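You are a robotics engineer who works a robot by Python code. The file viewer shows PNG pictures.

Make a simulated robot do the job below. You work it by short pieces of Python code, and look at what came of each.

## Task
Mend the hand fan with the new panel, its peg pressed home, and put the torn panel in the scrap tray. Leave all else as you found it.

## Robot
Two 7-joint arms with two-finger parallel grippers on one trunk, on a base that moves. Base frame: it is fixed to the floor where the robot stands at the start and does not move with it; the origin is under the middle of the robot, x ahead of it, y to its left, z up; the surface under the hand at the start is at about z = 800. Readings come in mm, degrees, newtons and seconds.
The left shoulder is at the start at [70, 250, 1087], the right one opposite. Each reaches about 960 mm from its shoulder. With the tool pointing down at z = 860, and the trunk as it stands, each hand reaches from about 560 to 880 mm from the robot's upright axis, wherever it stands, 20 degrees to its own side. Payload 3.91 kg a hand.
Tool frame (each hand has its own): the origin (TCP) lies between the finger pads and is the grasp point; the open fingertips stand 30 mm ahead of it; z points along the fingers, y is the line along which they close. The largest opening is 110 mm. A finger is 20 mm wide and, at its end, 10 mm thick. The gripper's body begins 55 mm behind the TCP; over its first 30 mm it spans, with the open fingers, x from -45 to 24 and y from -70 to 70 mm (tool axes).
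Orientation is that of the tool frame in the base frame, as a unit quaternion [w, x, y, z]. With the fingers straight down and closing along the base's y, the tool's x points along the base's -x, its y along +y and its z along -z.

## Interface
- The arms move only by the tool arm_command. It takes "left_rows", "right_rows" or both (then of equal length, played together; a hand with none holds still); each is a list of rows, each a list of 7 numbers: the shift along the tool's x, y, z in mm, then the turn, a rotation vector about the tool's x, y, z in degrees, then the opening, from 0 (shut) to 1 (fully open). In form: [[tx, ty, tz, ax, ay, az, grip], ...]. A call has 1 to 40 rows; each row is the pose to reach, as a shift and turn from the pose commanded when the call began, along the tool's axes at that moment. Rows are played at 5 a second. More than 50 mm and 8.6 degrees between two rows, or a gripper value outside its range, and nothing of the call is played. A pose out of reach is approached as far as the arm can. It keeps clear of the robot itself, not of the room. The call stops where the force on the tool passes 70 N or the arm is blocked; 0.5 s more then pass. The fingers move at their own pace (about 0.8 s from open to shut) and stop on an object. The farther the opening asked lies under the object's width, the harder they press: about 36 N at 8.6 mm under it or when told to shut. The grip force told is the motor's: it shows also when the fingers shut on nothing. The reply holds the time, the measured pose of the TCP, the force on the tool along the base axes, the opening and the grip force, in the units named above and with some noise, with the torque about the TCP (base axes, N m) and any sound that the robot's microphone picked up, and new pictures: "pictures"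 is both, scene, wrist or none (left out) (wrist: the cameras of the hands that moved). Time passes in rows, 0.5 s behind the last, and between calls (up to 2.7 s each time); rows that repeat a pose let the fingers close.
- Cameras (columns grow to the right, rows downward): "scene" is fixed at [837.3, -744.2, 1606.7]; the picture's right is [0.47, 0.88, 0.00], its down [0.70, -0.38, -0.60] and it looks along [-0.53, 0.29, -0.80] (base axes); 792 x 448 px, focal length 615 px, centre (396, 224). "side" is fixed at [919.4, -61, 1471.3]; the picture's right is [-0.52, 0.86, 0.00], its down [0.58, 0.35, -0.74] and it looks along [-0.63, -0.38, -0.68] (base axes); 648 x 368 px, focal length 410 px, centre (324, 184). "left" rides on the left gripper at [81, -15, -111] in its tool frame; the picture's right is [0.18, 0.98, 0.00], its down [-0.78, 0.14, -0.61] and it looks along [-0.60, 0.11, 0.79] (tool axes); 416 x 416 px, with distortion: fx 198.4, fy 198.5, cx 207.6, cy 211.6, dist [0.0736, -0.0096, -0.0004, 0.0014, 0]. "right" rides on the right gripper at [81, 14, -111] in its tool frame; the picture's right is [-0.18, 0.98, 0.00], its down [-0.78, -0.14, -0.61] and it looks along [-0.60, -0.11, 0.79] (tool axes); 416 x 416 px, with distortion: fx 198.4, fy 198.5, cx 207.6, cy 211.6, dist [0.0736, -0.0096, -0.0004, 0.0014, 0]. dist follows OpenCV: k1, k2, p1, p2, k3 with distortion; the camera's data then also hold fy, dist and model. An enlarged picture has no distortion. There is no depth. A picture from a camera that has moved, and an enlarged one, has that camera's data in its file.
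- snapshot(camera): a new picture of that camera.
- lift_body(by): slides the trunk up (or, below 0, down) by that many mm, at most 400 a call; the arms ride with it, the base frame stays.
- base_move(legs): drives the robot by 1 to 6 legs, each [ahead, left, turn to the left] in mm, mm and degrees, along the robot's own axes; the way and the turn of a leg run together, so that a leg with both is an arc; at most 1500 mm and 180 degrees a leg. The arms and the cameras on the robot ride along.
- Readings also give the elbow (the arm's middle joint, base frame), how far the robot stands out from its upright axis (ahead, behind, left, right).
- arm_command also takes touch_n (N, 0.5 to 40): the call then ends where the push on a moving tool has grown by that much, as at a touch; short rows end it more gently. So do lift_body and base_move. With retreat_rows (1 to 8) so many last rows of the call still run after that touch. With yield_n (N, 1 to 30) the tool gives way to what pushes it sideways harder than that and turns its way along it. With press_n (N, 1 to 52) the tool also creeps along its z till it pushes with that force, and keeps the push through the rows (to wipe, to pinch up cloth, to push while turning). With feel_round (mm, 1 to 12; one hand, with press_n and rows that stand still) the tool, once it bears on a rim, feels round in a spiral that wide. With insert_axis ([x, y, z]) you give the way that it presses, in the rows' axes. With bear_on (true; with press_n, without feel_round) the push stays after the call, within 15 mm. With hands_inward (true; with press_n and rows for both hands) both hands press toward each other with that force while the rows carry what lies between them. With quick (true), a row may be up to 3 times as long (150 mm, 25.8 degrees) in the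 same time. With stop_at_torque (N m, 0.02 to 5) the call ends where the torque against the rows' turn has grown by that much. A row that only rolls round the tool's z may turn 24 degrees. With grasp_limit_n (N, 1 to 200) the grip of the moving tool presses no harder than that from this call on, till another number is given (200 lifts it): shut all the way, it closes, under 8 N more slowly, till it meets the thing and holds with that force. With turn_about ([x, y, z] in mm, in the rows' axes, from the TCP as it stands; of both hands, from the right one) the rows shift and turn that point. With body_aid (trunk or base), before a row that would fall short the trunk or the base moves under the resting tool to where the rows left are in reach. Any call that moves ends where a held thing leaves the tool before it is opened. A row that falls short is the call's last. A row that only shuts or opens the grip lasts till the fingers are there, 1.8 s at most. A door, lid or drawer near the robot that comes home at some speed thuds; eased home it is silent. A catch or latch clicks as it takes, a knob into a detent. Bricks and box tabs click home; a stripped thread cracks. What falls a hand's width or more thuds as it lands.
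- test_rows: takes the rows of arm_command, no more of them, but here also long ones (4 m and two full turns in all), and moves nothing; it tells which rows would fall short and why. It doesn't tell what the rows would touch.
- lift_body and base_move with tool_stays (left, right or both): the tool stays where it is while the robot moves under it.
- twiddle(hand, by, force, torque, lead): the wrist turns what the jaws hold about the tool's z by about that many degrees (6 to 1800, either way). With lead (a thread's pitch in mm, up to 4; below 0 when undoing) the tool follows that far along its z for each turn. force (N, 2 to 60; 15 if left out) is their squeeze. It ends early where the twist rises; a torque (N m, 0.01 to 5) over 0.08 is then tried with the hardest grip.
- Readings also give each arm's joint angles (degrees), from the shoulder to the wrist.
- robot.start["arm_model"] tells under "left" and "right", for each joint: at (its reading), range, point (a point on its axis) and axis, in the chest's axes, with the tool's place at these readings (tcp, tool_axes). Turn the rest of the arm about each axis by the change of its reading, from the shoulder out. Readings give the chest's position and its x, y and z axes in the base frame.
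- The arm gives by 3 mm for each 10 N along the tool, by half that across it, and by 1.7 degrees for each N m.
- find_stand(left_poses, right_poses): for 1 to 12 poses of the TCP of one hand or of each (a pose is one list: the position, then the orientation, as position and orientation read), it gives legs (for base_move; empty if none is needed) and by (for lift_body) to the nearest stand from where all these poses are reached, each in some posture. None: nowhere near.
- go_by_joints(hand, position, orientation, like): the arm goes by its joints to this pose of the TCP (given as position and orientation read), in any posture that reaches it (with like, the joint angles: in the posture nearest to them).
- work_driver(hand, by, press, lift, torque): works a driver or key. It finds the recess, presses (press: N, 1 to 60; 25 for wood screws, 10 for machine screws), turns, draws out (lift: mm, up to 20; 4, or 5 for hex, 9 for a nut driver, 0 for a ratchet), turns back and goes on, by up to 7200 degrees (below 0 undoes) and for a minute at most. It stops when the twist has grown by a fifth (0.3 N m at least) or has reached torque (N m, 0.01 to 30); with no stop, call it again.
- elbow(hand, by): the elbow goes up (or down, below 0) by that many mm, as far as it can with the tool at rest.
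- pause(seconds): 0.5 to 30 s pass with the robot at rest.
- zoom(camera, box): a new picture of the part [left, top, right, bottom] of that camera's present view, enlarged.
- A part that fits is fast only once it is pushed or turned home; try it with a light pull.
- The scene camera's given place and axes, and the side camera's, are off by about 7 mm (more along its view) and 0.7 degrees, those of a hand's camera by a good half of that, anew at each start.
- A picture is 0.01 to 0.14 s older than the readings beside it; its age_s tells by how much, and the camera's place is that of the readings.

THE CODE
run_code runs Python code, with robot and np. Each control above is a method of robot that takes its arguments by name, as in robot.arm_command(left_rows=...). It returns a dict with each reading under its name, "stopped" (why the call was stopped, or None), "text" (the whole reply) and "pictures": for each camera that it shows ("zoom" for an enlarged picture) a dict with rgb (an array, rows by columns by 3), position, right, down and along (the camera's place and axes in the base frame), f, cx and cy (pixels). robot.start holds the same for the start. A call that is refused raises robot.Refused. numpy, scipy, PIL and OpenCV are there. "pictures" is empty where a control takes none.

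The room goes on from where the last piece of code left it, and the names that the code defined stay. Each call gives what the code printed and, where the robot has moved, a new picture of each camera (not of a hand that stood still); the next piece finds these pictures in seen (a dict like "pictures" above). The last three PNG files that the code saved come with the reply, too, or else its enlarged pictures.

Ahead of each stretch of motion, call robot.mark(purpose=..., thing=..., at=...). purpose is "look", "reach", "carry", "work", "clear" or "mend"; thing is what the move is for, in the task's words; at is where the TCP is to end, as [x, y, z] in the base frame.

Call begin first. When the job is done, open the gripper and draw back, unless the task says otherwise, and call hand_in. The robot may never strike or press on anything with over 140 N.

Request:
begin()

```text
The code runs in /workdir/runs/start0.
time: 0.0
left_position: [493.2, -91.0, 1006.0]
left_orientation: [0.0, 0.0, 1.0, 0.001]
left_contact_force: [-0.1, -0.6, 0.6]
left_moment: [0.02, 0.01, 0.01]
left_opening: 110.1
left_grasp_force: 0.0
left_joint angles: [92.2, 5.6, -75.9, 94.9, -86.6, 104.0, -89.9]
left_elbow: [470.5, 267.4, 1107.1]
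right_position: [379.1, -401.5, 1008.6]
right_orientation: [0.0, 0.0, 1.0, -0.001]
right_contact_force: [0.2, 0.4, -0.6]
right_moment: [0.01, 0.0, -0.01]
right_opening: 110.0
right_grasp_force: 0.1
right_joint angles: [45.9, 78.6, -20.0, 130.6, -78.5, 115.1, -130.5]
right_elbow: [143.2, -638.7, 1041.8]
trunk travel left (down, up): [-522.0, 418.0]
robot x, y, heading: [-2.5, -3.8, 0.2]
stands out: [545.0, 290.0, 330.0, 724.0]
chest position: [5.4, -2.8, 1086.5]
chest axes: [[1.0, 0.0, -0.0033], [0.0, 1.0, 0.0019], [0.0033, -0.0019, 1.0]]
at 0 s; pictures: scene, right, left, side
```

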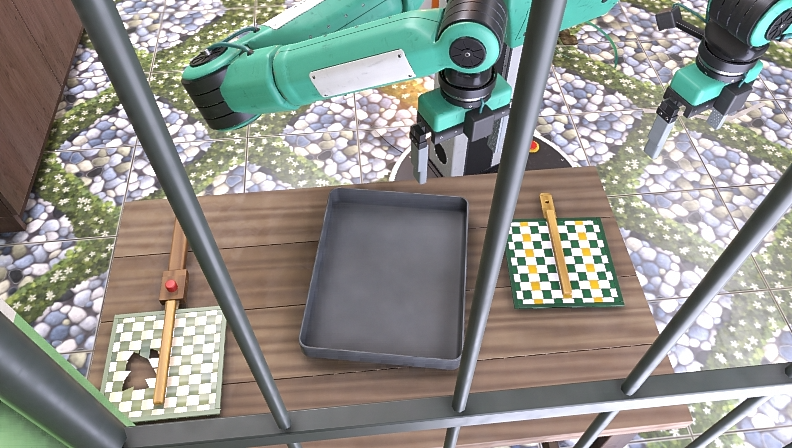

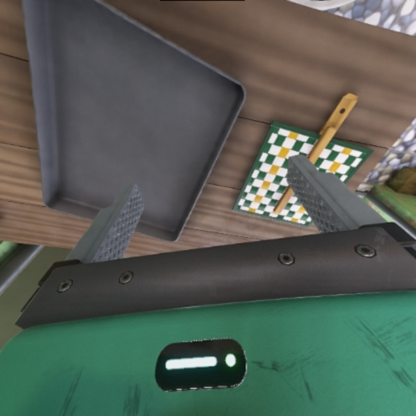

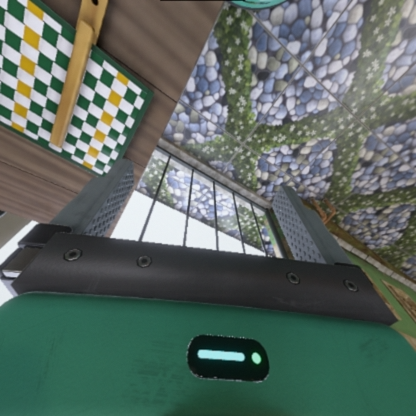

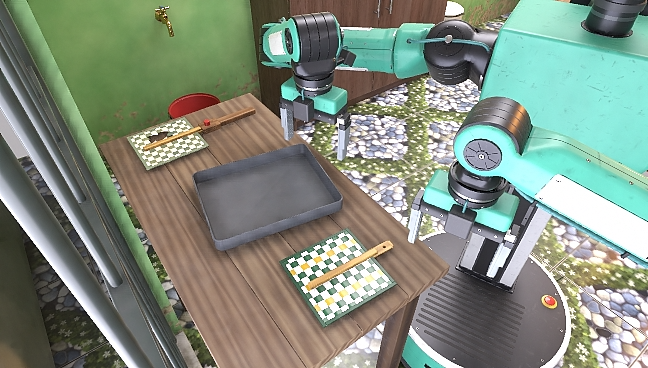

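```python
print(robot.start.keys())
from PIL import Image
import cv2
def sv(p,name):
    Image.fromarray(p['rgb']).save(name)
def zm(cam,box,name):
    r=robot.zoom(camera=cam,box=box)
    p=r['pictures']['zoom']
    sv(p,name)
    return p
z1=zm('scene',[90,200,250,430],'z1.png')
z2=zm('scene',[135,250,215,330],'z2.png')
z3=zm('side',[170,90,270,150],'z3.png')
for k,v in z2.items():
    if k!='rgb': print(k,v)
print(z2['rgb'].shape)
```

```text
dict_keys(['stopped', 'text', 'time', 'left_position', 'left_orientation', 'left_contact_force', 'left_moment', 'left_opening', 'left_grasp_force', 'left_joint angles', 'left_elbow', 'right_position', 'right_orientation', 'right_contact_force', 'right_moment', 'right_opening', 'right_grasp_force', 'right_joint angles', 'right_elbow', 'trunk travel left (down, up)', 'robot x, y, heading', 'stands out', 'chest position', 'chest axes', 'pictures', 'arm_model'])
position [ 837.3 -744.2 1606.7]
right [0.475 0.88  0.   ]
down [ 0.7028 -0.3793 -0.6019]
along [-0.5296  0.2859 -0.7986]
f 3446.4
cx 1633.6
cy -145.6
age_s 0.024
(448, 792, 3)
at 0 s; pictures: z1.png, z2.png, z3.png
```

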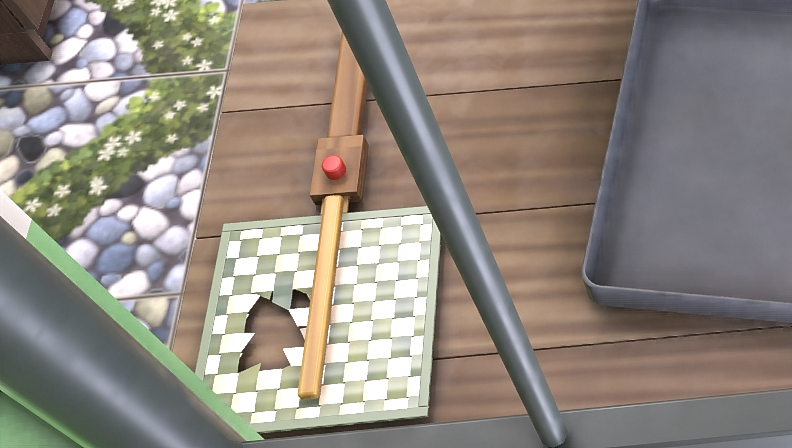

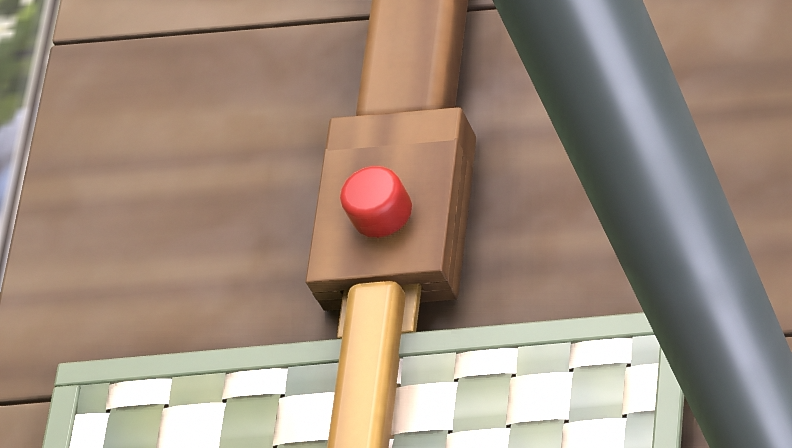

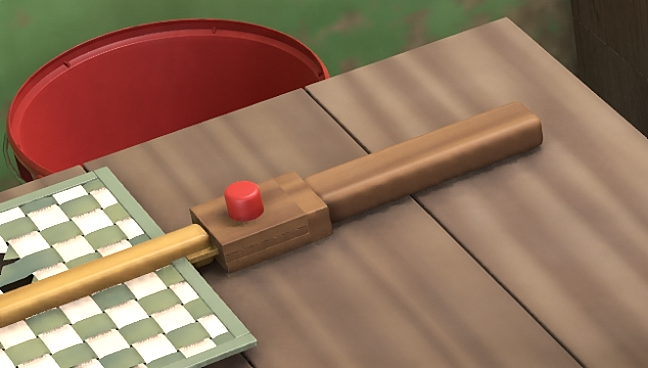

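```python
z4=zm('scene',[490,180,640,320],'z4.png')
z5=zm('side',[270,220,410,330],'z5.png')
z6=zm('side',[345,230,405,270],'z6.png')
```

```text
at 0 s; pictures: z4.png, z5.png, z6.png
```

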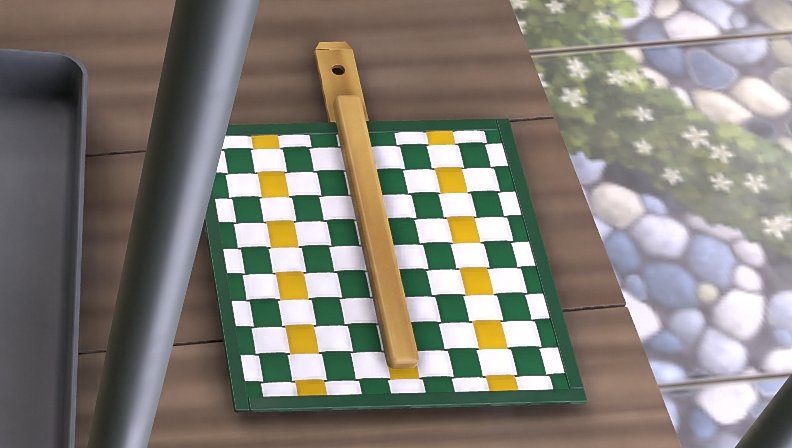

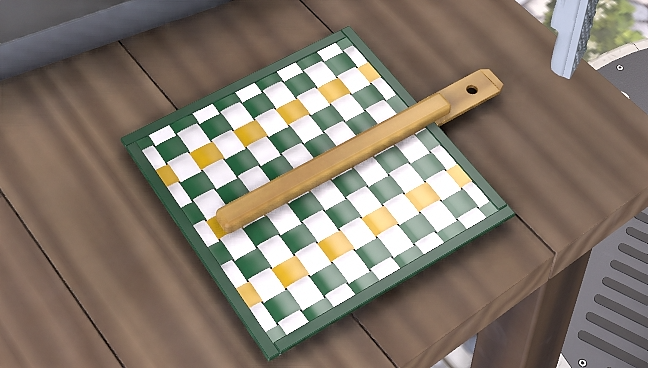

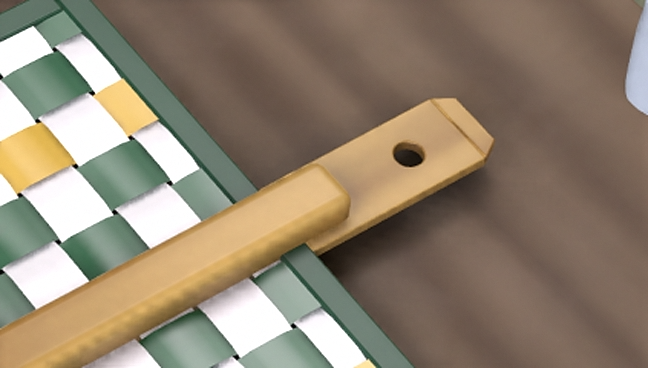

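```python
z7=zm('scene',[520,185,580,235],'z7.png')
z8=zm('side',[190,110,230,140],'z8.png')
z9=zm('side',[115,100,265,180],'z9.png')
```

```text
at 0 s; pictures: z7.png, z8.png, z9.png
```

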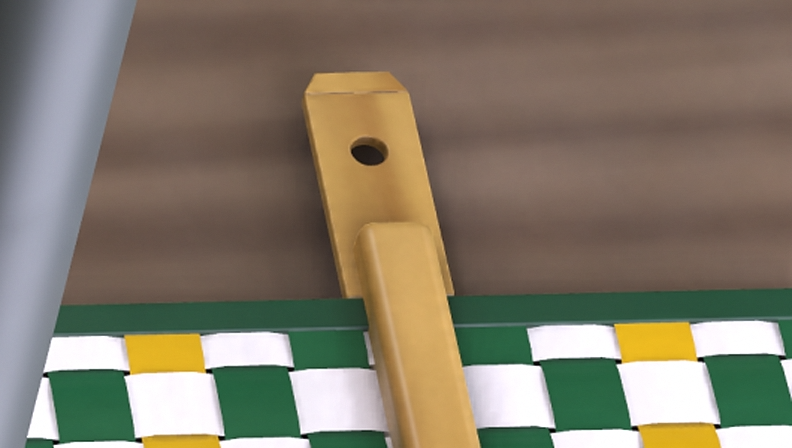

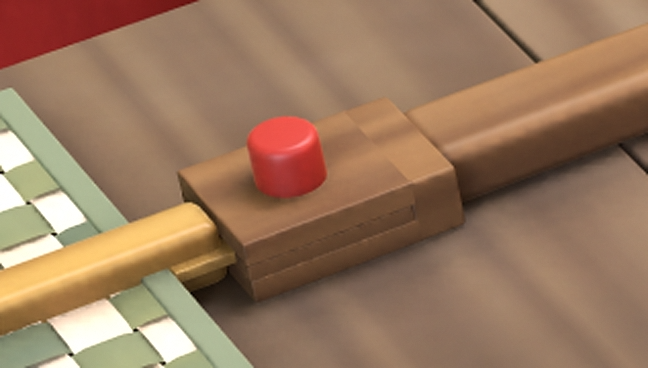

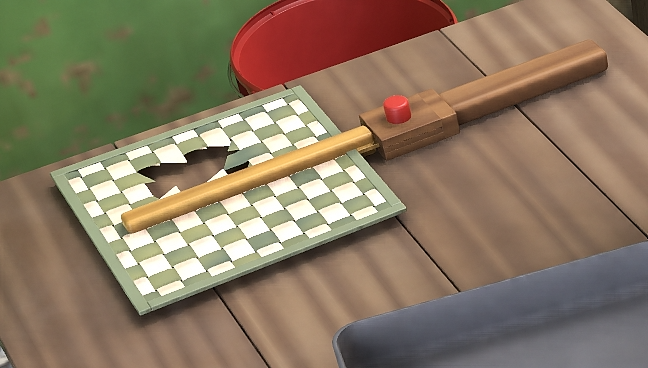

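```python
def ray(p,u,v):
    if 'dist' in p and p.get('dist') is not None:
        K=np.array([[p['f'],0,p['cx']],[0,p.get('fy',p['f']),p['cy']],[0,0,1.]])
        x,y=cv2.undistortPoints(np.array([[[u,v]]],float),K,np.array(p['dist'],float))[0,0]
    else:
        x=(u-p['cx'])/p['f']; y=(v-p['cy'])/p['f']
    d=np.array(p['right'])*x+np.array(p['down'])*y+np.array(p['along'])
    return np.array(p['position'],float), d/np.linalg.norm(d)
def tri(*obs):
    A=np.zeros((3,3));b=np.zeros(3);R=[ray(*o) for o in obs]
    for o,d in R:
        M=np.eye(3)-np.outer(d,d);A+=M;b+=M@o
    X=np.linalg.solve(A,b)
    return X,[round(float(np.linalg.norm(np.cross(X-o,d))),1) for o,d in R]
def onz(p,u,v,z):
    o,d=ray(p,u,v);return o+d*(z-o[2])/d[2]
def proj(p,X):
    d=np.array(X,float)-np.array(p['position'])
    x=d@p['right']/(d@p['along']);y=d@p['down']/(d@p['along'])
    return np.array([p['cx']+p['f']*x,p['cy']+p['f']*y])
np.set_printoptions(precision=1,suppress=True)
pts={
'pegtop':[(z2,370,187),(z8,282,134)],
'sock front +y top':[(z2,442,271),(z8,243,246)],
'sock front -y top':[(z2,307,282),(z8,178,172)],
'sock back +y top':[(z2,460,107),(z8,455,168)],
'sock back -y top':[(z2,330,118),(z8,389,98)],
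'sock front +y bot':[(z2,455,299),(z8,255,301)],
'old spine end':[(z1,309,394),(z9,126,217)],
'old corner near+':[(z1,428,416),(z9,139,313)],
'old corner far-':[(z1,223,223),(z9,301,86)],
'hole':[(z7,369,151),(z6,408,154)],
'tip -':[(z7,315,73),(z6,455,98)],
'tip +':[(z7,390,71),(z6,493,139)],
'new spine end':[(z4,402,360),(z5,222,216)],
'new spine front':[(z7,397,224),(z6,331,178)],
'new c1':[(z4,510,119),(z5,514,212)],
'new c2':[(z4,586,401),(z5,272,358)],
'new c3':[(z4,234,410),(z5,122,140)],
}
for k,v in pts.items():
    print(k,*tri(*v))
S=robot.start['pictures']
print({k:v for k,v in S['right'].items() if k!='rgb'})
print(robot.start['arm_model'])
```

```text
pegtop [ 284.8 -809.6  852.5] [6.0, 6.0]
sock front +y top [ 308.9 -801.6  840. ] [6.1, 6.1]
sock front -y top [ 296.4 -832.5  841.1] [6.0, 6.0]
sock back +y top [ 262.  -783.   839.5] [5.9, 5.9]
sock back -y top [ 249.3 -814.   840. ] [5.7, 5.7]
sock front +y bot [ 308.4 -802.2  825.2] [6.3, 6.3]
old spine end [ 444.3 -873.3  841.8] [6.5, 6.5]
old corner near+ [ 492.1 -810.5  832. ] [7.7, 7.7]
old corner far- [ 286.  -894.5  836. ] [6.4, 6.4]
hole [ 401.5 -226.3  819.7] [7.4, 7.4]
tip - [ 381.8 -224.   819.9] [7.3, 7.3]
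tip + [ 388.4 -211.9  820.3] [7.4, 7.4]
new spine end [ 556.5 -305.9  823.6] [7.9, 7.9]
new spine front [ 421.1 -236.2  826. ] [7.4, 7.4]
new c1 [ 468.2 -169.2  819.5] [7.4, 7.4]
new c2 [ 610.7 -240.9  815.8] [7.8, 7.8]
new c3 [ 539.7 -386.2  818.2] [8.2, 8.2]
{'position': array([ 300.3, -387.7, 1121.6]), 'right': array([0.2, 1. , 0. ]), 'down': array([ 0.8, -0.1,  0.6]), 'along': array([ 0.6, -0.1, -0.8]), 'f': 198.4, 'cx': 207.6, 'cy': 211.6, 'fy': 198.5, 'dist': array([ 0.1, -0. , -0. ,  0. ,  0. ]), 'model': 'radial', 'age_s': 0.042}
{'left': {'at': [92.25, 5.57, -75.87, 94.94, -86.59, 104.05, -89.91], 'range': [[-66.0, 170.0], [-23.0, 147.0], [-147.0, 147.0], [2.0, 144.0], [-164.0, 164.0], [-115.0, 115.0], [-172.0, 172.0]], 'point': [[66.4, 176.5, 0.2], [66.4, 252.1, 0.1], [185.7, 263.7, 5.1], [465.8, 271.6, 21.9], [485.5, 157.1, 52.2], [485.0, -86.8, 113.9], [485.3, -86.9, 58.9]], 'axis': [[0.0, -1.0, 0.0019], [-0.0425, 0.0019, 0.9991], [-0.9944, -0.0972, -0.0421], [0.0649, -0.2448, -0.9674], [0.0023, 0.9695, -0.2452], [1.0, -0.0009, 0.0058], [-0.0058, 0.0025, 1.0]], 'slides': [False, False, False, False, False, False, False], 'tcp': [486.1, -87.3, -76.1], 'tool_axes': [[-1.0, -0.0006, -0.0058], [-0.0006, 1.0, -0.0025], [0.0058, -0.0025, -1.0]]}, 'right': {'at': [45.95, 78.61, -20.04, 130.58, -78.51, 115.08, -130.51], 'range': [[-66.0, 170.0], [-23.0, 147.0], [-147.0, 147.0], [2.0, 144.0], [-164.0, 164.0], [-115.0, 115.0], [-172.0, 172.0]], 'point': [[66.4, -172.3, 0.9], [66.4, -247.9, 1.0], [83.5, -365.6, -15.2], [141.2, -638.8, -44.1], [224.4, -571.1, 10.0], [371.8, -397.5, 117.0], [372.1, -397.7, 62.0]], 'axis': [[0.0, -1.0, 0.0019], [-0.693, -0.0014, -0.721], [0.1424, -0.9806, -0.135], [-0.4265, -0.1838, 0.8856], [0.5858, 0.6899, 0.4253], [-0.7603, 0.6495, -0.0063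], [0.0058, -0.0029, -1.0]], 'slides': [False, False, False, False, False, False, False], 'tcp': [372.9, -398.1, -73.0], 'tool_axes': [[-1.0, -0.0001, -0.0058], [-0.0001, 1.0, -0.0029], [0.0058, -0.0029, -1.0]]}}
at 0 s; pictures: none, as the robot has not moved
```

```python
np.set_printoptions(precision=3,suppress=True)
r1=zm('right',[220,80,390,250],'r1.png')
l1=zm('left',[0,0,190,190],'l1.png')
r2=zm('right',[0,0,416,416],'r2.png')
for p in (r1,l1,r2): print({k:v for k,v in p.items() if k!='rgb'},p['rgb'].shape)
```

```text
{'position': array([ 300.3, -387.7, 1121.6]), 'right': array([0.178, 0.984, 0.001]), 'down': array([ 0.777, -0.141,  0.614]), 'along': array([ 0.604, -0.108, -0.79 ]), 'f': 497.4, 'cx': -23.7, 'cy': 320.0, 'age_s': 0.042} (416, 416, 3)
{'position': array([ 412.6, -105.2, 1118. ]), 'right': array([-0.179,  0.984,  0.002]), 'down': array([0.777, 0.14 , 0.614]), 'along': array([ 0.604,  0.112, -0.789]), 'f': 460.3, 'cx': 454.8, 'cy': 459.7, 'age_s': 0.043} (416, 416, 3)
{'position': array([ 300.3, -387.7, 1121.6]), 'right': array([0.178, 0.984, 0.001]), 'down': array([ 0.777, -0.141,  0.614]), 'along': array([ 0.604, -0.108, -0.79 ]), 'f': 210.8, 'cx': 208.3, 'cy': 210.5, 'age_s': 0.042} (416, 416, 3)
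at 0 s; pictures: r1.png, l1.png, r2.png
```

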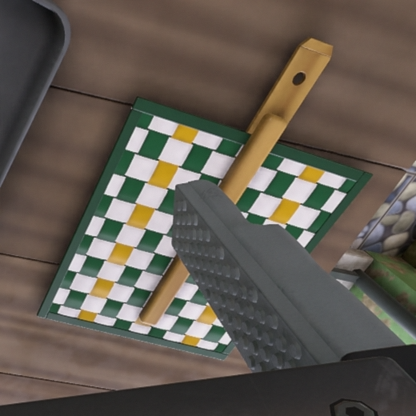

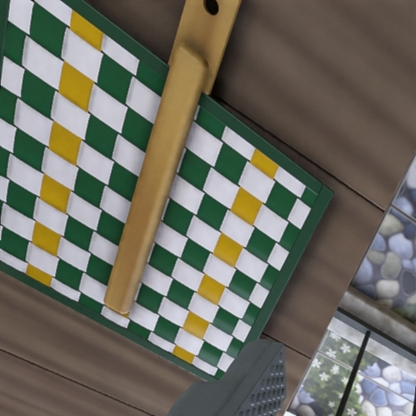

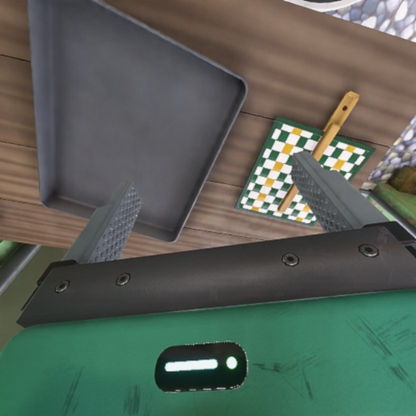

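```python
f1=zm('scene',[630,90,750,170],'f1.png')
f2=zm('scene',[390,115,500,195],'f2.png')
f3=zm('side',[265,95,365,170],'f3.png')
```

```text
at 0 s; pictures: f1.png, f2.png, f3.png
```

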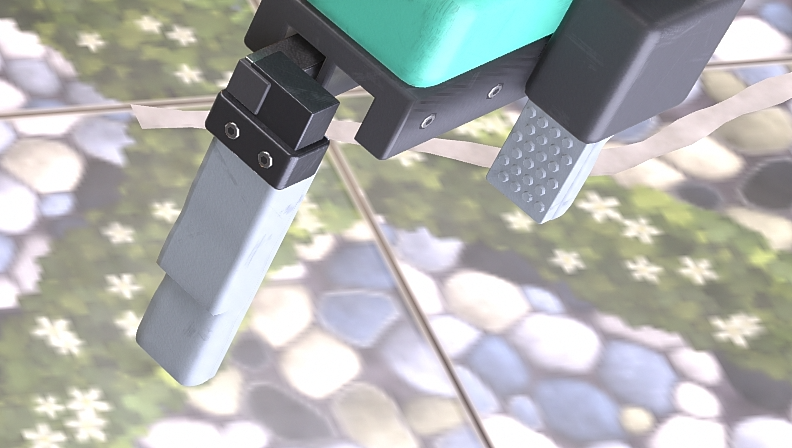

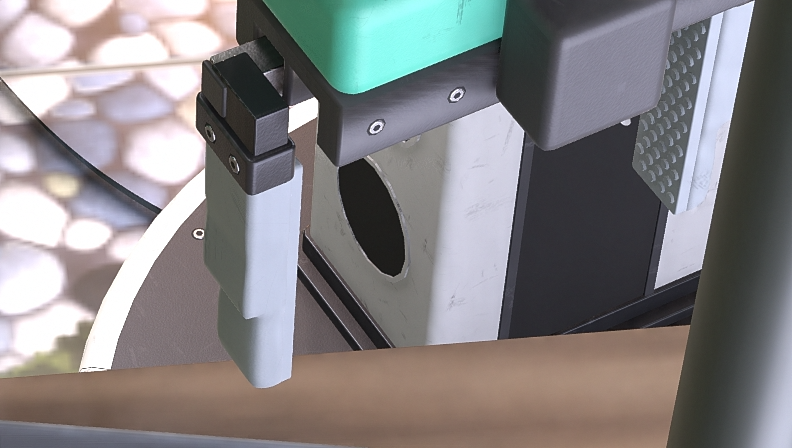

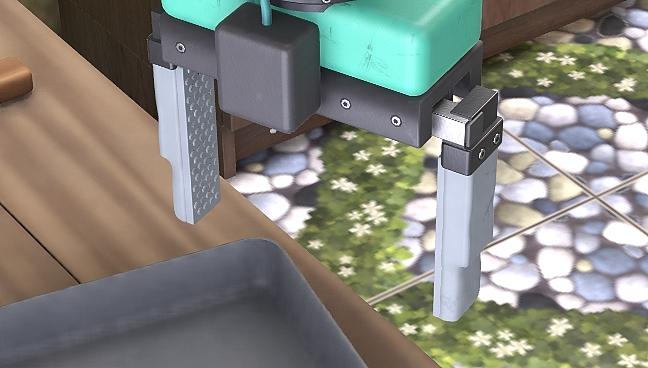

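```python
f4=zm('side',[395,195,525,290],'f4.png')
t1=zm('scene',[280,175,490,380],'t1.png')
t2=zm('side',[180,135,355,260],'t2.png')
```

```text
at 0 s; pictures: f4.png, t1.png, t2.png
```

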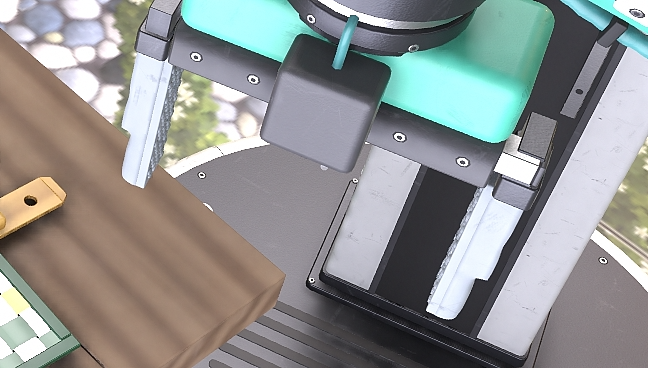

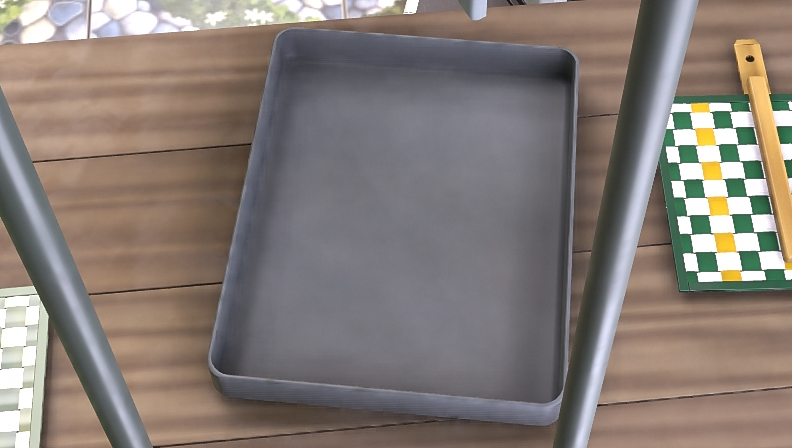

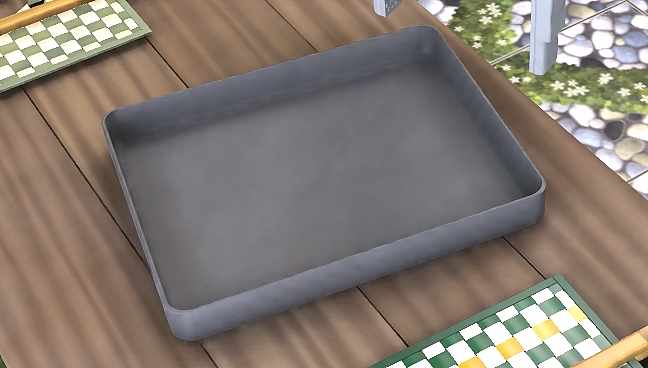

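```python
from scipy.spatial.transform import Rotation as Rot
from scipy.optimize import least_squares
def Rq(q): return Rot.from_quat([q[1],q[2],q[3],q[0]]).as_matrix()
def pose(r,h): return np.array(r[h+'_position'],float),Rq(r[h+'_orientation'])
st=robot.start
for p in (z1,z2,z4,z7,f1,f2,t1): p['cam']='scene'
for p in (z3,z5,z6,z8,z9,f3,f4,t2): p['cam']='side'
r1['cam']=r2['cam']='right'; l1['cam']='left'
for k in S: S[k]['cam']=k
cams=['scene','side','left','right']
CAL={c:np.zeros(6) for c in cams}
def corr(p,cal=None):
    c=(cal or CAL)[p['cam']]
    M=np.array([p['right'],p['down'],p['along']],float).T
    U,_,Vt=np.linalg.svd(M);M=U@Vt
    q=dict(p);q['position']=np.array(p['position'])+M@c[:3]
    M2=M@Rot.from_rotvec(np.radians(c[3:])).as_matrix()
    q['right'],q['down'],q['along']=M2.T
    return q
def T(*obs): return tri(*[(corr(p),u,v) for p,u,v in obs])
def Z(p,u,v,z): return onz(corr(p),u,v,z)
def P(p,X): return proj(corr(p),X)
PL,PR=pose(st,'left'),pose(st,'right')
tw=lambda ps,x: ps[0]+ps[1]@np.array(x,float)
known=[(f1,486,178,tw(PL,[10,55,30])),(f1,541,224,tw(PL,[-10,55,30])),
(f2,633,166,tw(PR,[10,55,30])),(f2,673,214,tw(PR,[-10,55,30])),
(f3,193,224,tw(PR,[-10,-55,30])),(f3,220,200,tw(PR,[10,-55,30])),(f3,433,314,tw(PR,[-10,55,30])),
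(f4,143,187,tw(PL,[-10,-55,30])),(f4,426,311,tw(PL,[-10,55,30])),
(r1,176,185,tw(PR,[10,55,30])),(r1,172,243,tw(PR,[-10,55,30])),(r2,132,182,tw(PR,[10,-55,30])),(r2,142,203,tw(PR,[-10,-55,30])),
(l1,283,343,tw(PL,[10,-55,30]))]
for p,u,v,X in known: print(p['cam'],(u,v),proj(p,X).round(1))
pts['hole']+= [(r1,299,78),(l1,211,4)]
pts['tip -']+=[(r1,311,38)]
pts['tip +']+=[(r1,333,46)]
pts['new c1']+=[(r1,372,174),(l1,334,192)]
pts['new c3']+=[(r1,39,315)]
pts['new c0']=[(r1,138,97),(z5,349,27)]
pts['y1']=[(z4,441,137),(z5,459,176),(r1,312,174),(l1,265,163)]
pts['y2']=[(z4,490,333),(z5,290,271),(l1,197,324),(r1,210,315)][:3]
pts['y3']=[(z4,302,339),(z5,206,156),(l1,46,239),(r1,102,288)]
pts['y4']=[(z4,273,184),(z5,334,91),(l1,77,85),(r1,164,174)]
pts['table corner']=[(z5,554,254),(z4,625,305),(l1,387,212)]
use=[k for k in pts if k not in('old spine end','new spine end','new spine front','old corner near+')]
def fit():
    def res(x):
        cal={c:x[6*i:6*i+6] for i,c in enumerate(cams)}
        out=[]
        for c in cams:
            s=[5,5,8,.5,.5,.5] if c in('scene','side') else [2.5,2.5,3.5,.3,.3,.3]
            out+=list(cal[c]/s)
        for p,u,v,X in known:
            o,d=ray(corr(p,cal),u,v);out+=list(np.cross(X-o,d)/1.0)
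        for k in use:
            ob=[(corr(p,cal),u,v) for p,u,v in pts[k]]
            X,_=tri(*ob)
            for o_ in ob:
                o,d=ray(*o_);out+=list(np.cross(X-o,d)/0.6)
        return np.array(out)
    s=least_squares(res,np.concatenate([CAL[c] for c in cams]),loss='soft_l1',f_scale=2)
    for i,c in enumerate(cams): CAL[c]=s.x[6*i:6*i+6]
    print(s.cost,CAL)
fit()
np.set_printoptions(precision=1,suppress=True)
for k,v in pts.items(): print(k,*T(*v))
for p,u,v,X in known: print(p['cam'],(u,v),P(p,X).round(1))
```

```text
scene (486, 178) [504.7 218.4]
scene (541, 224) [562.8 266.8]
scene (633, 166) [630.7 204.2]
scene (673, 214) [675.4 256. ]
side (193, 224) [209.6 231.2]
side (220, 200) [237.  206.3]
side (433, 314) [444.8 320.3]
side (143, 187) [155.6 192.4]
side (426, 311) [435.2 312.6]
right (176, 185) [150.6 186.8]
right (172, 243) [148.6 244.4]
right (132, 182) [135.8 178.6]
right (142, 203) [145.2 199.6]
left (283, 343) [292.3 342.8]
550.8402549927675 {'scene': array([  2.864,   6.248, -10.752,  -0.336,  -0.199,   0.109]), 'side': array([ 0.694, -3.002,  3.541, -0.377,  0.39 , -0.038]), 'left': array([-0.891, -2.591,  8.863, -0.142, -0.111,  0.13 ]), 'right': array([-2.24 , -2.399, 11.816,  0.147, -0.005,  0.518])}
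pegtop [ 271.5 -819.2  828.9] [0.0, 0.0]
sock front +y top [ 296.7 -810.8  816.6] [0.2, 0.2]
sock front -y top [ 283.  -843.2  816.7] [0.2, 0.2]
sock back +y top [ 248.6 -791.6  816.1] [0.1, 0.1]
sock back -y top [ 234.7 -823.9  815.6] [0.2, 0.2]
sock front +y bot [ 296.2 -811.5  801.2] [0.1, 0.1]
old spine end [ 435.4 -885.4  817.9] [0.9, 0.9]
old corner near+ [ 485.9 -819.8  810.2] [0.1, 0.1]
old corner far- [ 270.7 -908.1  809.6] [0.2, 0.2]
hole [ 401.2 -223.1  808.8] [0.3, 0.2, 0.1, 0.2]
tip - [ 381.3 -220.7  808.9] [0.4, 0.3, 0.2]
tip + [ 387.7 -208.4  809.1] [0.4, 0.4, 0.0]
new spine end [ 557.6 -304.   812.7] [0.0, 0.0]
new spine front [ 420.9 -233.   815.1] [0.2, 0.2]
new c1 [ 468.7 -165.7  808.6] [0.4, 0.4, 0.5, 0.4]
new c2 [ 612.9 -238.7  805.7] [0.3, 0.3]
new c3 [ 540.4 -384.8  806.7] [0.8, 0.4, 0.6]
new c0 [ 394.8 -311.4  807.3] [0.1, 0.1]
y1 [ 461.4 -203.1  808.1] [0.6, 0.5, 0.1, 0.1]
y2 [ 564.3 -255.5  807.3] [0.6, 0.6, 0.1]
y3 [ 524.6 -335.9  807.6] [0.5, 0.6, 0.4, 0.3]
y4 [ 444.2 -294.9  807.3] [0.4, 0.5, 0.2, 0.2]
table corner [ 503.4 -140.4  761. ] [44.1, 60.2, 20.1]
scene (486, 178) [488.4 175.7]
scene (541, 224) [545.7 223.5]
scene (633, 166) [624.8 162.8]
scene (673, 214) [668.9 213.7]
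side (193, 224) [193.5 224.2]
side (220, 200) [221.1 199. ]
side (433, 314) [429.8 314.4]
side (143, 187) [144.1 190.5]
side (426, 311) [423.6 311.4]
right (176, 185) [172.2 183.6]
right (172, 243) [168.8 245.9]
right (132, 182) [133.  180.7]
right (142, 203) [143.4 203.1]
left (283, 343) [285.7 343.2]
at 0 s; pictures: none, as the robot has not moved
```

```python
use.remove('table corner')
known2=[(f1,486,178,PL,1,1),(f1,541,224,PL,-1,1),(f2,633,166,PR,1,1),(f2,673,214,PR,-1,1),
(f3,193,224,PR,-1,-1),(f3,220,200,PR,1,-1),(f3,433,314,PR,-1,1),(f4,143,187,PL,-1,-1),(f4,426,311,PL,-1,1),
(r1,176,185,PR,1,1),(r1,172,243,PR,-1,1),(r2,132,182,PR,1,-1),(r2,142,203,PR,-1,-1),(l1,283,343,PL,1,-1)]
known2=[k+(110,) for k in known2]
FG=np.array([10,0,30.])
def fit(verbose=True):
    global FG
    def res(x):
        cal={c:x[6*i:6*i+6] for i,c in enumerate(cams)};g=x[24:]
        out=list((g-[10,0,30])/[1,1.5,1.0])
        for c in cams:
            s=[4,4,8,.45,.45,.45] if c in('scene','side') else [2.5,2.5,4,.3,.3,.3]
            out+=list(cal[c]/s)
        for p,u,v,ps,sx,sy,op in known2:
            X=tw(ps,[sx*g[0],sy*(op/2+g[1]),g[2]])
            o,d=ray(corr(p,cal),u,v);out+=list(np.cross(X-o,d)/(1.0 if p['cam'] in('scene','side') else .5))
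        for k in use:
            ob=[(corr(p,cal),u,v) for p,u,v in pts[k]]
            X,_=tri(*ob)
            for o_ in ob:
                o,d=ray(*o_);out+=list(np.cross(X-o,d)/0.5)
        return np.array(out)
    s=least_squares(res,np.concatenate([CAL[c] for c in cams]+[FG]))
    for i,c in enumerate(cams): CAL[c]=s.x[6*i:6*i+6]
    FG=s.x[24:]
    with np.printoptions(precision=2): print(s.cost,CAL,FG)
fit()
for k,v in pts.items(): print(k,*T(*v))
print('tray',[T((t1,*a),(t2,*b)) for a,b in [((281,30),(435,27)),((575,52),(545,186)),((560,402),(174,311)),((212,371),(104,115))]])
sc=S['scene'];sd=S['side']
print('table',[Z(sc,u,v,798) for u,v in [(124,202),(596,166),(672,372),(86,380)]],[Z(sd,u,v,798) for u,v in [(250,93),(449,266),(99,145),(218,366)]])
print('handle end',Z(z3,520,101,813),Z(z3,541,118,813))
```

```text
22.784013864569708 {'scene': array([  1.96,   2.23, -15.05,  -0.53,  -0.17,   0.14]), 'side': array([ 0.56, -1.22,  0.89, -0.17,  0.38, -0.13]), 'left': array([-1.46, -1.23,  6.95, -0.11,  0.11,  0.16]), 'right': array([-2.06, -1.85,  9.94,  0.09, -0.08,  0.57])} [ 9.45  1.26 29.01]
pegtop [ 271.3 -820.8  830.9] [0.1, 0.1]
sock front +y top [ 296.4 -812.4  818.4] [0.2, 0.2]
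sock front -y top [ 282.7 -844.8  818.6] [0.1, 0.1]
sock back +y top [ 248.4 -793.   818.1] [0.1, 0.1]
sock back -y top [ 234.5 -825.4  817.8] [0.2, 0.2]
sock front +y bot [ 295.9 -813.2  803. ] [0.0, 0.0]
old spine end [ 435.  -887.6  818.9] [0.6, 0.6]
old corner near+ [ 485.6 -821.8  810.8] [0.1, 0.1]
old corner far- [ 270.4 -910.   811.5] [0.3, 0.3]
hole [ 401.2 -222.9  810.1] [0.1, 0.0, 0.2, 0.1]
tip - [ 381.3 -220.6  810.3] [0.1, 0.1, 0.1]
tip + [ 387.7 -208.2  810.5] [0.1, 0.2, 0.1]
new spine end [ 558.  -303.8  813.8] [0.2, 0.2]
new spine front [ 421.1 -232.9  816.6] [0.1, 0.1]
new c1 [ 468.9 -165.3  809.9] [0.6, 0.6, 0.5, 0.3]
new c2 [ 613.6 -238.3  806.9] [0.5, 0.5]
new c3 [ 540.7 -384.9  807.8] [0.8, 0.3, 0.5]
new c0 [ 394.7 -311.4  808.8] [0.1, 0.1]
y1 [ 461.6 -202.9  809.3] [0.3, 0.3, 0.1, 0.1]
y2 [ 564.7 -255.2  808.4] [0.4, 0.4, 0.1]
y3 [ 524.9 -335.9  808.6] [0.4, 0.4, 0.3, 0.3]
y4 [ 444.3 -294.8  808.5] [0.2, 0.3, 0.2, 0.2]
table corner [ 503.8 -140.   762.6] [44.4, 61.0, 20.7]
tray [(array([ 219.2, -531.9,  830.8]), [0.7, 0.7]), (array([ 348.6, -350.9,  838.2]), [0.9, 0.9]), (array([ 579.9, -507.7,  836. ]), [0.2, 0.2]), (array([ 457.9, -689.7,  836.6]), [0.1, 0.1])]
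table [array([  50.8, -847.8,  798. ]), array([370.3, -89.6, 798. ]), array([ 725.5, -245.1,  798. ]), array([ 344.9, -972. ,  798. ])] [array([  49.2, -850.9,  798. ]), array([368.9, -94.6, 798. ]), array([  473.6, -1026.2,   798. ]), array([ 757.1, -354.5,  798. ])]
handle end [ 126.5 -779.9  813. ] [ 133.2 -761.9  813. ]
at 0 s; pictures: none, as the robot has not moved
```

```python
th=np.radians(-22.9);A_=np.array([np.cos(th),np.sin(th),0]);B_=np.array([-np.sin(th),np.cos(th),0])
ab=lambda X:np.array([X@A_,X@B_,X[2]])
w1=zm('side',[0,0,330,368],'w1.png')
w2=zm('left',[120,130,300,270],'w2.png')
def ona(p,u,v,a):
    o,d=ray(corr(p),u,v);return ab(o+d*(a-o@A_)/(d@A_))
for a in (860,880,900,920,940,960):
    print(a,[ona(sc,u,v,a) for u,v in [(283,425),(459,408),(630,390)]])
print(ab(corr(sc)['position']),ab(corr(sd)['position']))
print([ab(Z(sd,u,v,0)) for u,v in [(128,205),(160,275),(185,335)]])
```

```text
860 [array([ 860. , -453.2, 1010.3]), array([ 860. , -277.4, 1010.6]), array([ 860. , -102.8, 1015.3])]
880 [array([ 880. , -444.3, 1067.6]), array([ 880. , -285.1, 1067.9]), array([ 880. , -127. , 1072.1])]
900 [array([ 900. , -435.4, 1124.9]), array([ 900. , -292.8, 1125.2]), array([ 900. , -151.1, 1129. ])]
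920 [array([ 920. , -426.5, 1182.2]), array([ 920. , -300.4, 1182.5]), array([ 920. , -175.3, 1185.8])]
940 [array([ 940. , -417.5, 1239.5]), array([ 940. , -308.1, 1239.7]), array([ 940. , -199.5, 1242.6])]
960 [array([ 960. , -408.6, 1296.8]), array([ 960. , -315.8, 1297. ]), array([ 960. , -223.6, 1299.5])]
[1071.9 -358.8 1617.4] [ 869.4  300.7 1471.6]
[array([  808.7, -1423.7,     0. ]), array([ 826.2, -924.4,    0. ]), array([ 844.9, -606.1,    0. ])]
at 0 s; pictures: w1.png, w2.png
```

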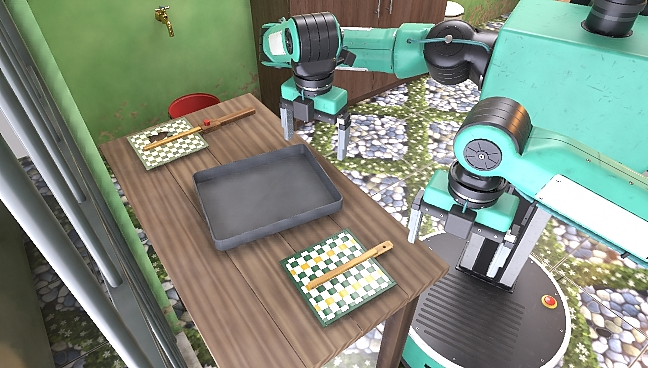

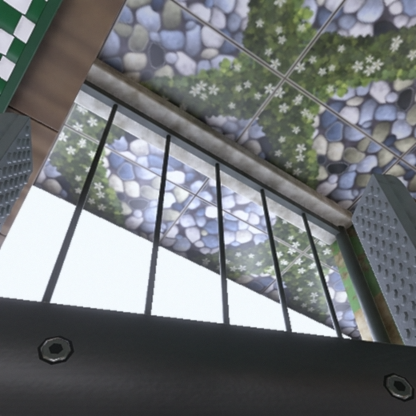

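```python
w2['cam']='left'
print('threshold',[ab(Z(w2,u,v,0)) for u,v in [(97,60),(350,212)]])
for z in (20,40,60): print('bar feet',[ab(Z(w2,u,v,z)) for u,v in [(115,105),(169,135),(218,165),(263,190),(305,213)]])
w3=zm('side',[40,100,240,368],'w3.png');w3['cam']='side'
w4=zm('side',[60,110,200,230],'w4.png');w4['cam']='side'
w5=zm('scene',[0,280,260,448],'w5.png');w5['cam']='scene'
```

```text
threshold [array([849.2,  52.3,   0. ]), array([844.5, 860.4,   0. ])]
bar feet [array([916.2, 135.7,  20. ]), array([913., 287.,  20.]), array([916.8, 440.9,  20. ]), array([913.9, 590.1,  20. ]), array([910.2, 739.7,  20. ])]
bar feet [array([907.2, 134.4,  40. ]), array([904.1, 282.9,  40. ]), array([907.8, 434. ,  40. ]), array([905. , 580.5,  40. ]), array([901.3, 727.3,  40. ])]
bar feet [array([898.2, 133.1,  60. ]), array([895.1, 278.8,  60. ]), array([898.8, 427.1,  60. ]), array([896. , 570.8,  60. ]), array([892.4, 714.9,  60. ])]
at 0 s; pictures: w3.png, w4.png, w5.png
```

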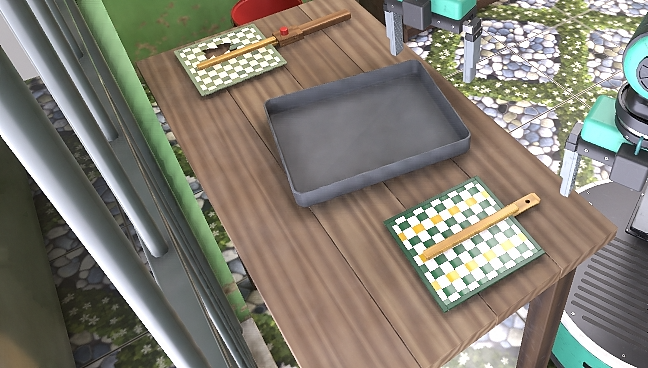

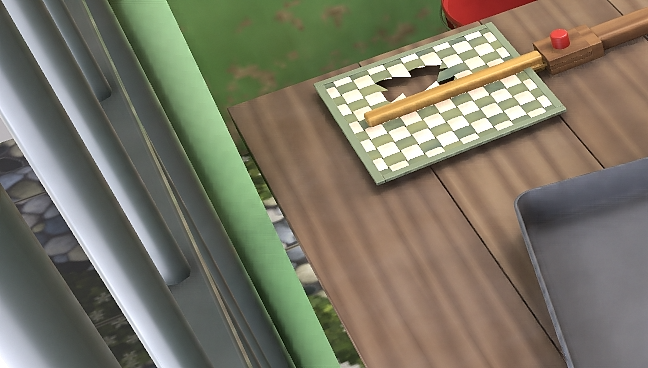

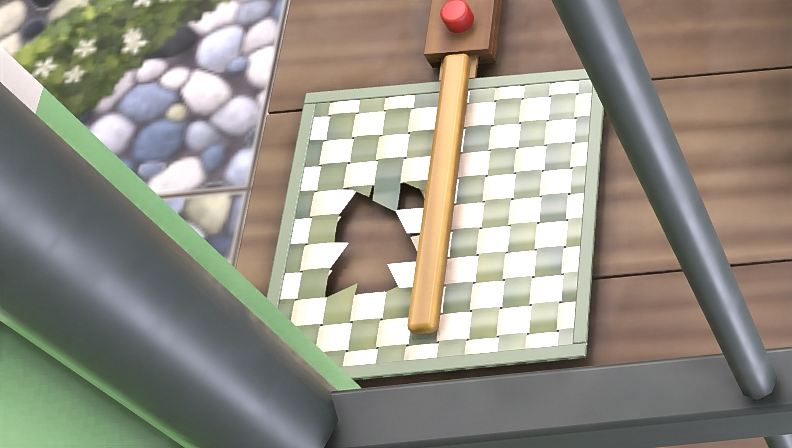

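```python
print('cabinet',[ab(Z(sc,u,v,0)) for u,v in [(22,230),(83,30)]],[ab(Z(sd,u,v,0)) for u,v in [(268,122),(405,82),(470,48)]])
print('bucket',[ab(Z(sd,194,103,z)) for z in (250,350)])
for k in ('pegtop','old spine end','hole','new spine end','new spine front'): print(k,ab(T(*pts[k])[0]))
def q_of(R):
    q=Rot.from_matrix(R).as_quat();return [q[3],q[0],q[1],q[2]]
def Rtool(xdir_deg,tilt=0):
    # tool x (camera side) points to azimuth xdir; tilt>0 leans the wrist toward the camera side
    t=np.radians(xdir_deg);k=np.radians(tilt)
    h=np.array([np.cos(t),np.sin(t),0]);dn=np.array([0,0,-1.])
    z=dn*np.cos(k)-h*np.sin(k);x=h*np.cos(k)+dn*np.sin(k)
    return np.array([x,np.cross(z,x),z]).T
AM=st['arm_model']
def fk(h,q):
    m=AM[h];R=np.eye(3);t=np.zeros(3);J=[]
    for i in range(7):
        p=np.array(m['point'][i]);a=np.array(m['axis'][i]);a=a/np.linalg.norm(a)
        J.append(R@p+t)
        Ri=Rot.from_rotvec(a*np.radians(q[i]-m['at'][i])).as_matrix()
        t=R@(p-Ri@p)+t;R=R@Ri
    return R@np.array(m['tcp'])+t,R@np.array(m['tool_axes']).T,J
def ik(h,X,R,chest,hd,q0):
    Rc=Rot.from_euler('z',hd,degrees=True).as_matrix()
    Xl=Rc.T@(X-chest);Rl=Rc.T@R;rg=np.array(AM[h]['range'])
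    def res(q):
        p,Rr,_=fk(h,q);return np.r_[p-Xl,300*Rot.from_matrix(Rr@Rl.T).as_rotvec(),0.02*(q-q0)*[1,1,1,1,1,1,.1]]
    s=least_squares(res,np.clip(q0,rg[:,0]+1,rg[:,1]-1),bounds=(rg[:,0],rg[:,1]))
    return s.x,np.linalg.norm(s.fun[:6]),ab(Rc@fk(h,s.x)[2][3]+chest)
peg=T(*pts['pegtop'])[0];fa=-22.05
dirv=lambda d:np.array([np.cos(np.radians(d)),np.sin(np.radians(d)),0])
def tcp(tip,R): return np.array(tip,float)-30*R[:,2]
RR=Rtool(fa+180,18);XR=tcp([peg[0],peg[1],823],RR)
RL=Rtool(fa,5);XL=tcp(np.r_[peg[:2],813]+75*dirv(fa),RL)
hole=T(*pts['hole'])[0]
RN=Rtool(-27.3,5);XN=tcp(np.r_[hole[:2],812]+75*dirv(-27.3),RN)
RT=Rtool(-33.8,5);XT=tcp(np.r_[401,-520,815]-15*dirv(-33.8),RT)
print(robot.find_stand(left_poses=[list(X)+q_of(R) for X,R in [(XL,RL),(XL+50*dirv(fa),RL),(XT,RT),(XN,RN)]],right_poses=[list(XR)+q_of(RR)]))
for a0,b0 in [(0,-350),(0,-420),(0,-500)]:
    ch=a0*A_+b0*B_+[0,0,1087];print(a0,b0)
    print(' R',*ik('right',XR,RR,ch,-22.9,np.array(st['right_joint angles'])))
    q=np.array(st['left_joint angles']);q[6]=90
    for X,R in [(XL,RL),(XL+50*dirv(fa),RL),(XT,RT),(XN,RN)]:
        q,e,el=ik('left',X,R,ch,-22.9,q);print(' L',q,round(e,1),el)
```

```text
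cabinet [array([ -214.2, -1464.8,    -0. ]), array([-1277. , -1484.6,     0. ])] [array([ -128.8, -1647.6,     0. ]), array([-1194.3, -1510.9,     0. ]), array([-2035.3, -1606.8,     0. ])]
bucket [array([  280.1, -1717. ,   250. ]), array([  328.3, -1551.8,   350. ])]
pegtop [ 569.3 -650.6  830.9]
old spine end [ 746.1 -648.4  818.9]
hole [456.3 -49.2 810.1]
new spine end [632.3 -62.7 813.8]
new spine front [478.6 -50.7 816.6]
{'stopped': None, 'text': 'legs: [[-75.0, -525.0, 0.0], [0.0, 0.0, -30.0]]\nby: 0.0', 'legs': [[-75.0, -525.0, 0.0], [0.0, 0.0, -30.0]], 'by': 0.0, 'pictures': {}}
0 -350
 R [  44.6   52.2  -41.8  116.2 -123.4   96.7 -134.6] 0.005804684382356614 [ 257.4 -906.   917.6]
 L [ 84.3 -23.  -90.   37.7 -90.8  83.3  61.5] 63.9 [ 425.1 -272.7 1053. ]
 L [ 84.7 -23.  -90.   32.5 -90.6  81.1  56.4] 87.6 [ 425.3 -272.7 1055.1]
 L [ 86.9  20.3 -94.1  92.9 -88.6  87.5  61.6] 0.0 [ 447.8   22.3 1066.3]
 L [ 87.4  55.6 -95.3 107.4 -89.9  86.9  47.3] 0.0 [ 308.5  220.9 1074.2]
0 -420
 R [  49.4   44.3  -48.2  116.7 -126.5  100.7 -127.1] 0.0065516712195000885 [ 301.1 -936.8  906.2]
 L [ 84.5 -23.  -90.   32.1 -90.4  88.2  56. ] 15.5 [ 425.2 -342.7 1053.8]
 L [ 84.8 -23.  -90.   26.7 -90.2  85.7  50.6] 42.5 [ 425.4 -342.7 1056.1]
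 L [ 85.9  29.7 -92.7  98.1 -89.8  88.7  57.6] 0.0 [ 423.    12.5 1061.5]
 L [ 85.9  62.8 -93.3 105.3 -90.5  87.9  38.2] 0.0 [ 266.7  178.5 1071.4]
0 -500
 R [  54.4   34.8  -55.4  114.9 -129.1  103.7 -119.1] 0.007294120389378912 [ 348.4 -962.9  901.8]
 L [ 82.2 -11.2 -85.1  47.3 -95.6  92.3  59.1] 0.0 [ 451.7 -345.3 1037.6]
 L [ 83.7 -20.9 -84.8  22.5 -95.6  91.2  44.1] 0.0 [ 431.1 -409.3 1050.4]
 L [ 80.1  39.7 -85.  101.7 -93.7  93.6  50.9] 0.0 [ 382.5   -7.8 1034.2]
 L [ 78.6  69.1 -84.2 100.6 -92.6  90.7  26.9] 0.0 [ 224.8  118.7 1057.1]
at 0 s; pictures: scene, side
```

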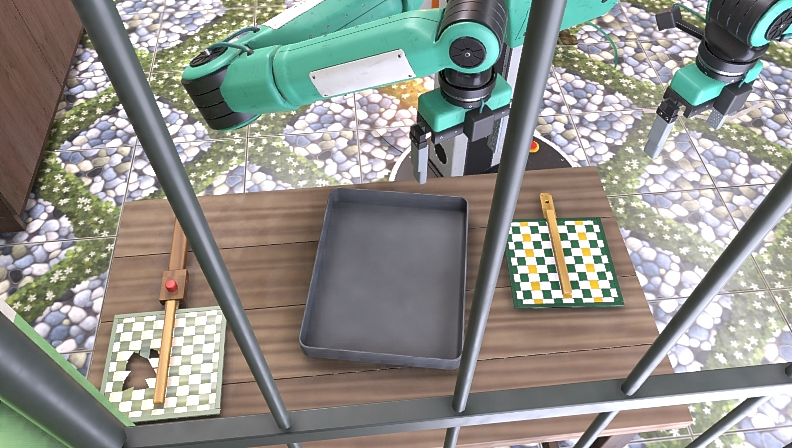

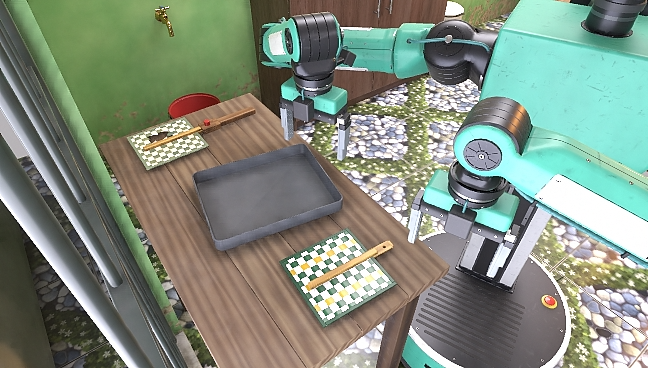

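```python
for z in (250,300,350): print(z,[ab(Z(sd,u,v,z)).round()[:2] for u,v in [(568,320),(412,325),(440,355),(540,265),(440,235)]])
for a0,b0,hd in [(10,-570,-24),(10,-600,-23)]:
    ch=a0*A_+b0*B_+[0,0,1087];print(a0,b0)
    print(' R',*ik('right',XR,RR,ch,hd,np.array(st['right_joint angles'])))
    q=np.array(st['left_joint angles']);q[6]=90
    for X,R in [(XL,RL),(XL+50*dirv(fa),RL),(XT,RT),(XN,RN)]:
        q,e,el=ik('left',X,R,ch,hd,q);print(' L',q,round(e,1),el)
g1=zm('side',[255,0,365,170],'g1.png')
g2=zm('scene',[620,0,792,170],'g2.png')
g3=zm('scene',[390,0,530,190],'g3.png')
```

```text
250 [array([-174.,  228.]), array([249., -58.]), array([250.,  62.]), array([-296.,   49.]), array([-108., -261.])]
300 [array([-131.,  231.]), array([274., -43.]), array([275.,  72.]), array([-248.,   59.]), array([ -68., -238.])]
350 [array([-89., 234.]), array([299., -28.]), array([301.,  82.]), array([-200.,   70.]), array([ -28., -215.])]
10 -570
 R [  58.3   25.2  -61.8  112.  -130.7  105.5 -112.5] 0.007905377617191765 [ 388.5 -980.3  903.5]
 L [ 81.1   2.6 -84.4  64.9 -95.6  93.3  63.9] 0.0 [ 477.3 -328.9 1028.6]
 L [ 82.2  -2.5 -84.1  50.  -95.8  92.8  54.1] 0.0 [ 475.9 -364.2 1036.2]
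 L [ 78.7  50.5 -83.5 105.7 -93.9  93.5  45.1] 0.0 [ 352.1  -28.6 1036.8]
 L [ 77.2  76.2 -83.1  97.  -92.2  89.9  17.4] 0.0 [ 200.8   62.3 1063.7]
10 -600
 R [  59.5   22.6  -63.4  110.6 -131.   105.9 -109.7] 0.008072684114100488 [ 404.8 -986.3  905.9]
 L [ 81.    5.3 -84.2  67.8 -95.6  93.6  63.1] 0.0 [ 472.5 -331.8 1027.4]
 L [ 82.    0.4 -84.   53.4 -95.9  93.1  53.7] 0.0 [ 473.4 -366.3 1034.6]
 L [ 78.6  52.3 -83.2 104.7 -93.9  93.5  41.3] 0.0 [ 333.   -44.1 1038.2]
 L [ 77.2  75.8 -82.7  93.2 -92.3  90.1  13. ] 0.0 [ 192.6   34.6 1063.1]
at 0 s; pictures: g1.png, g2.png, g3.png
```

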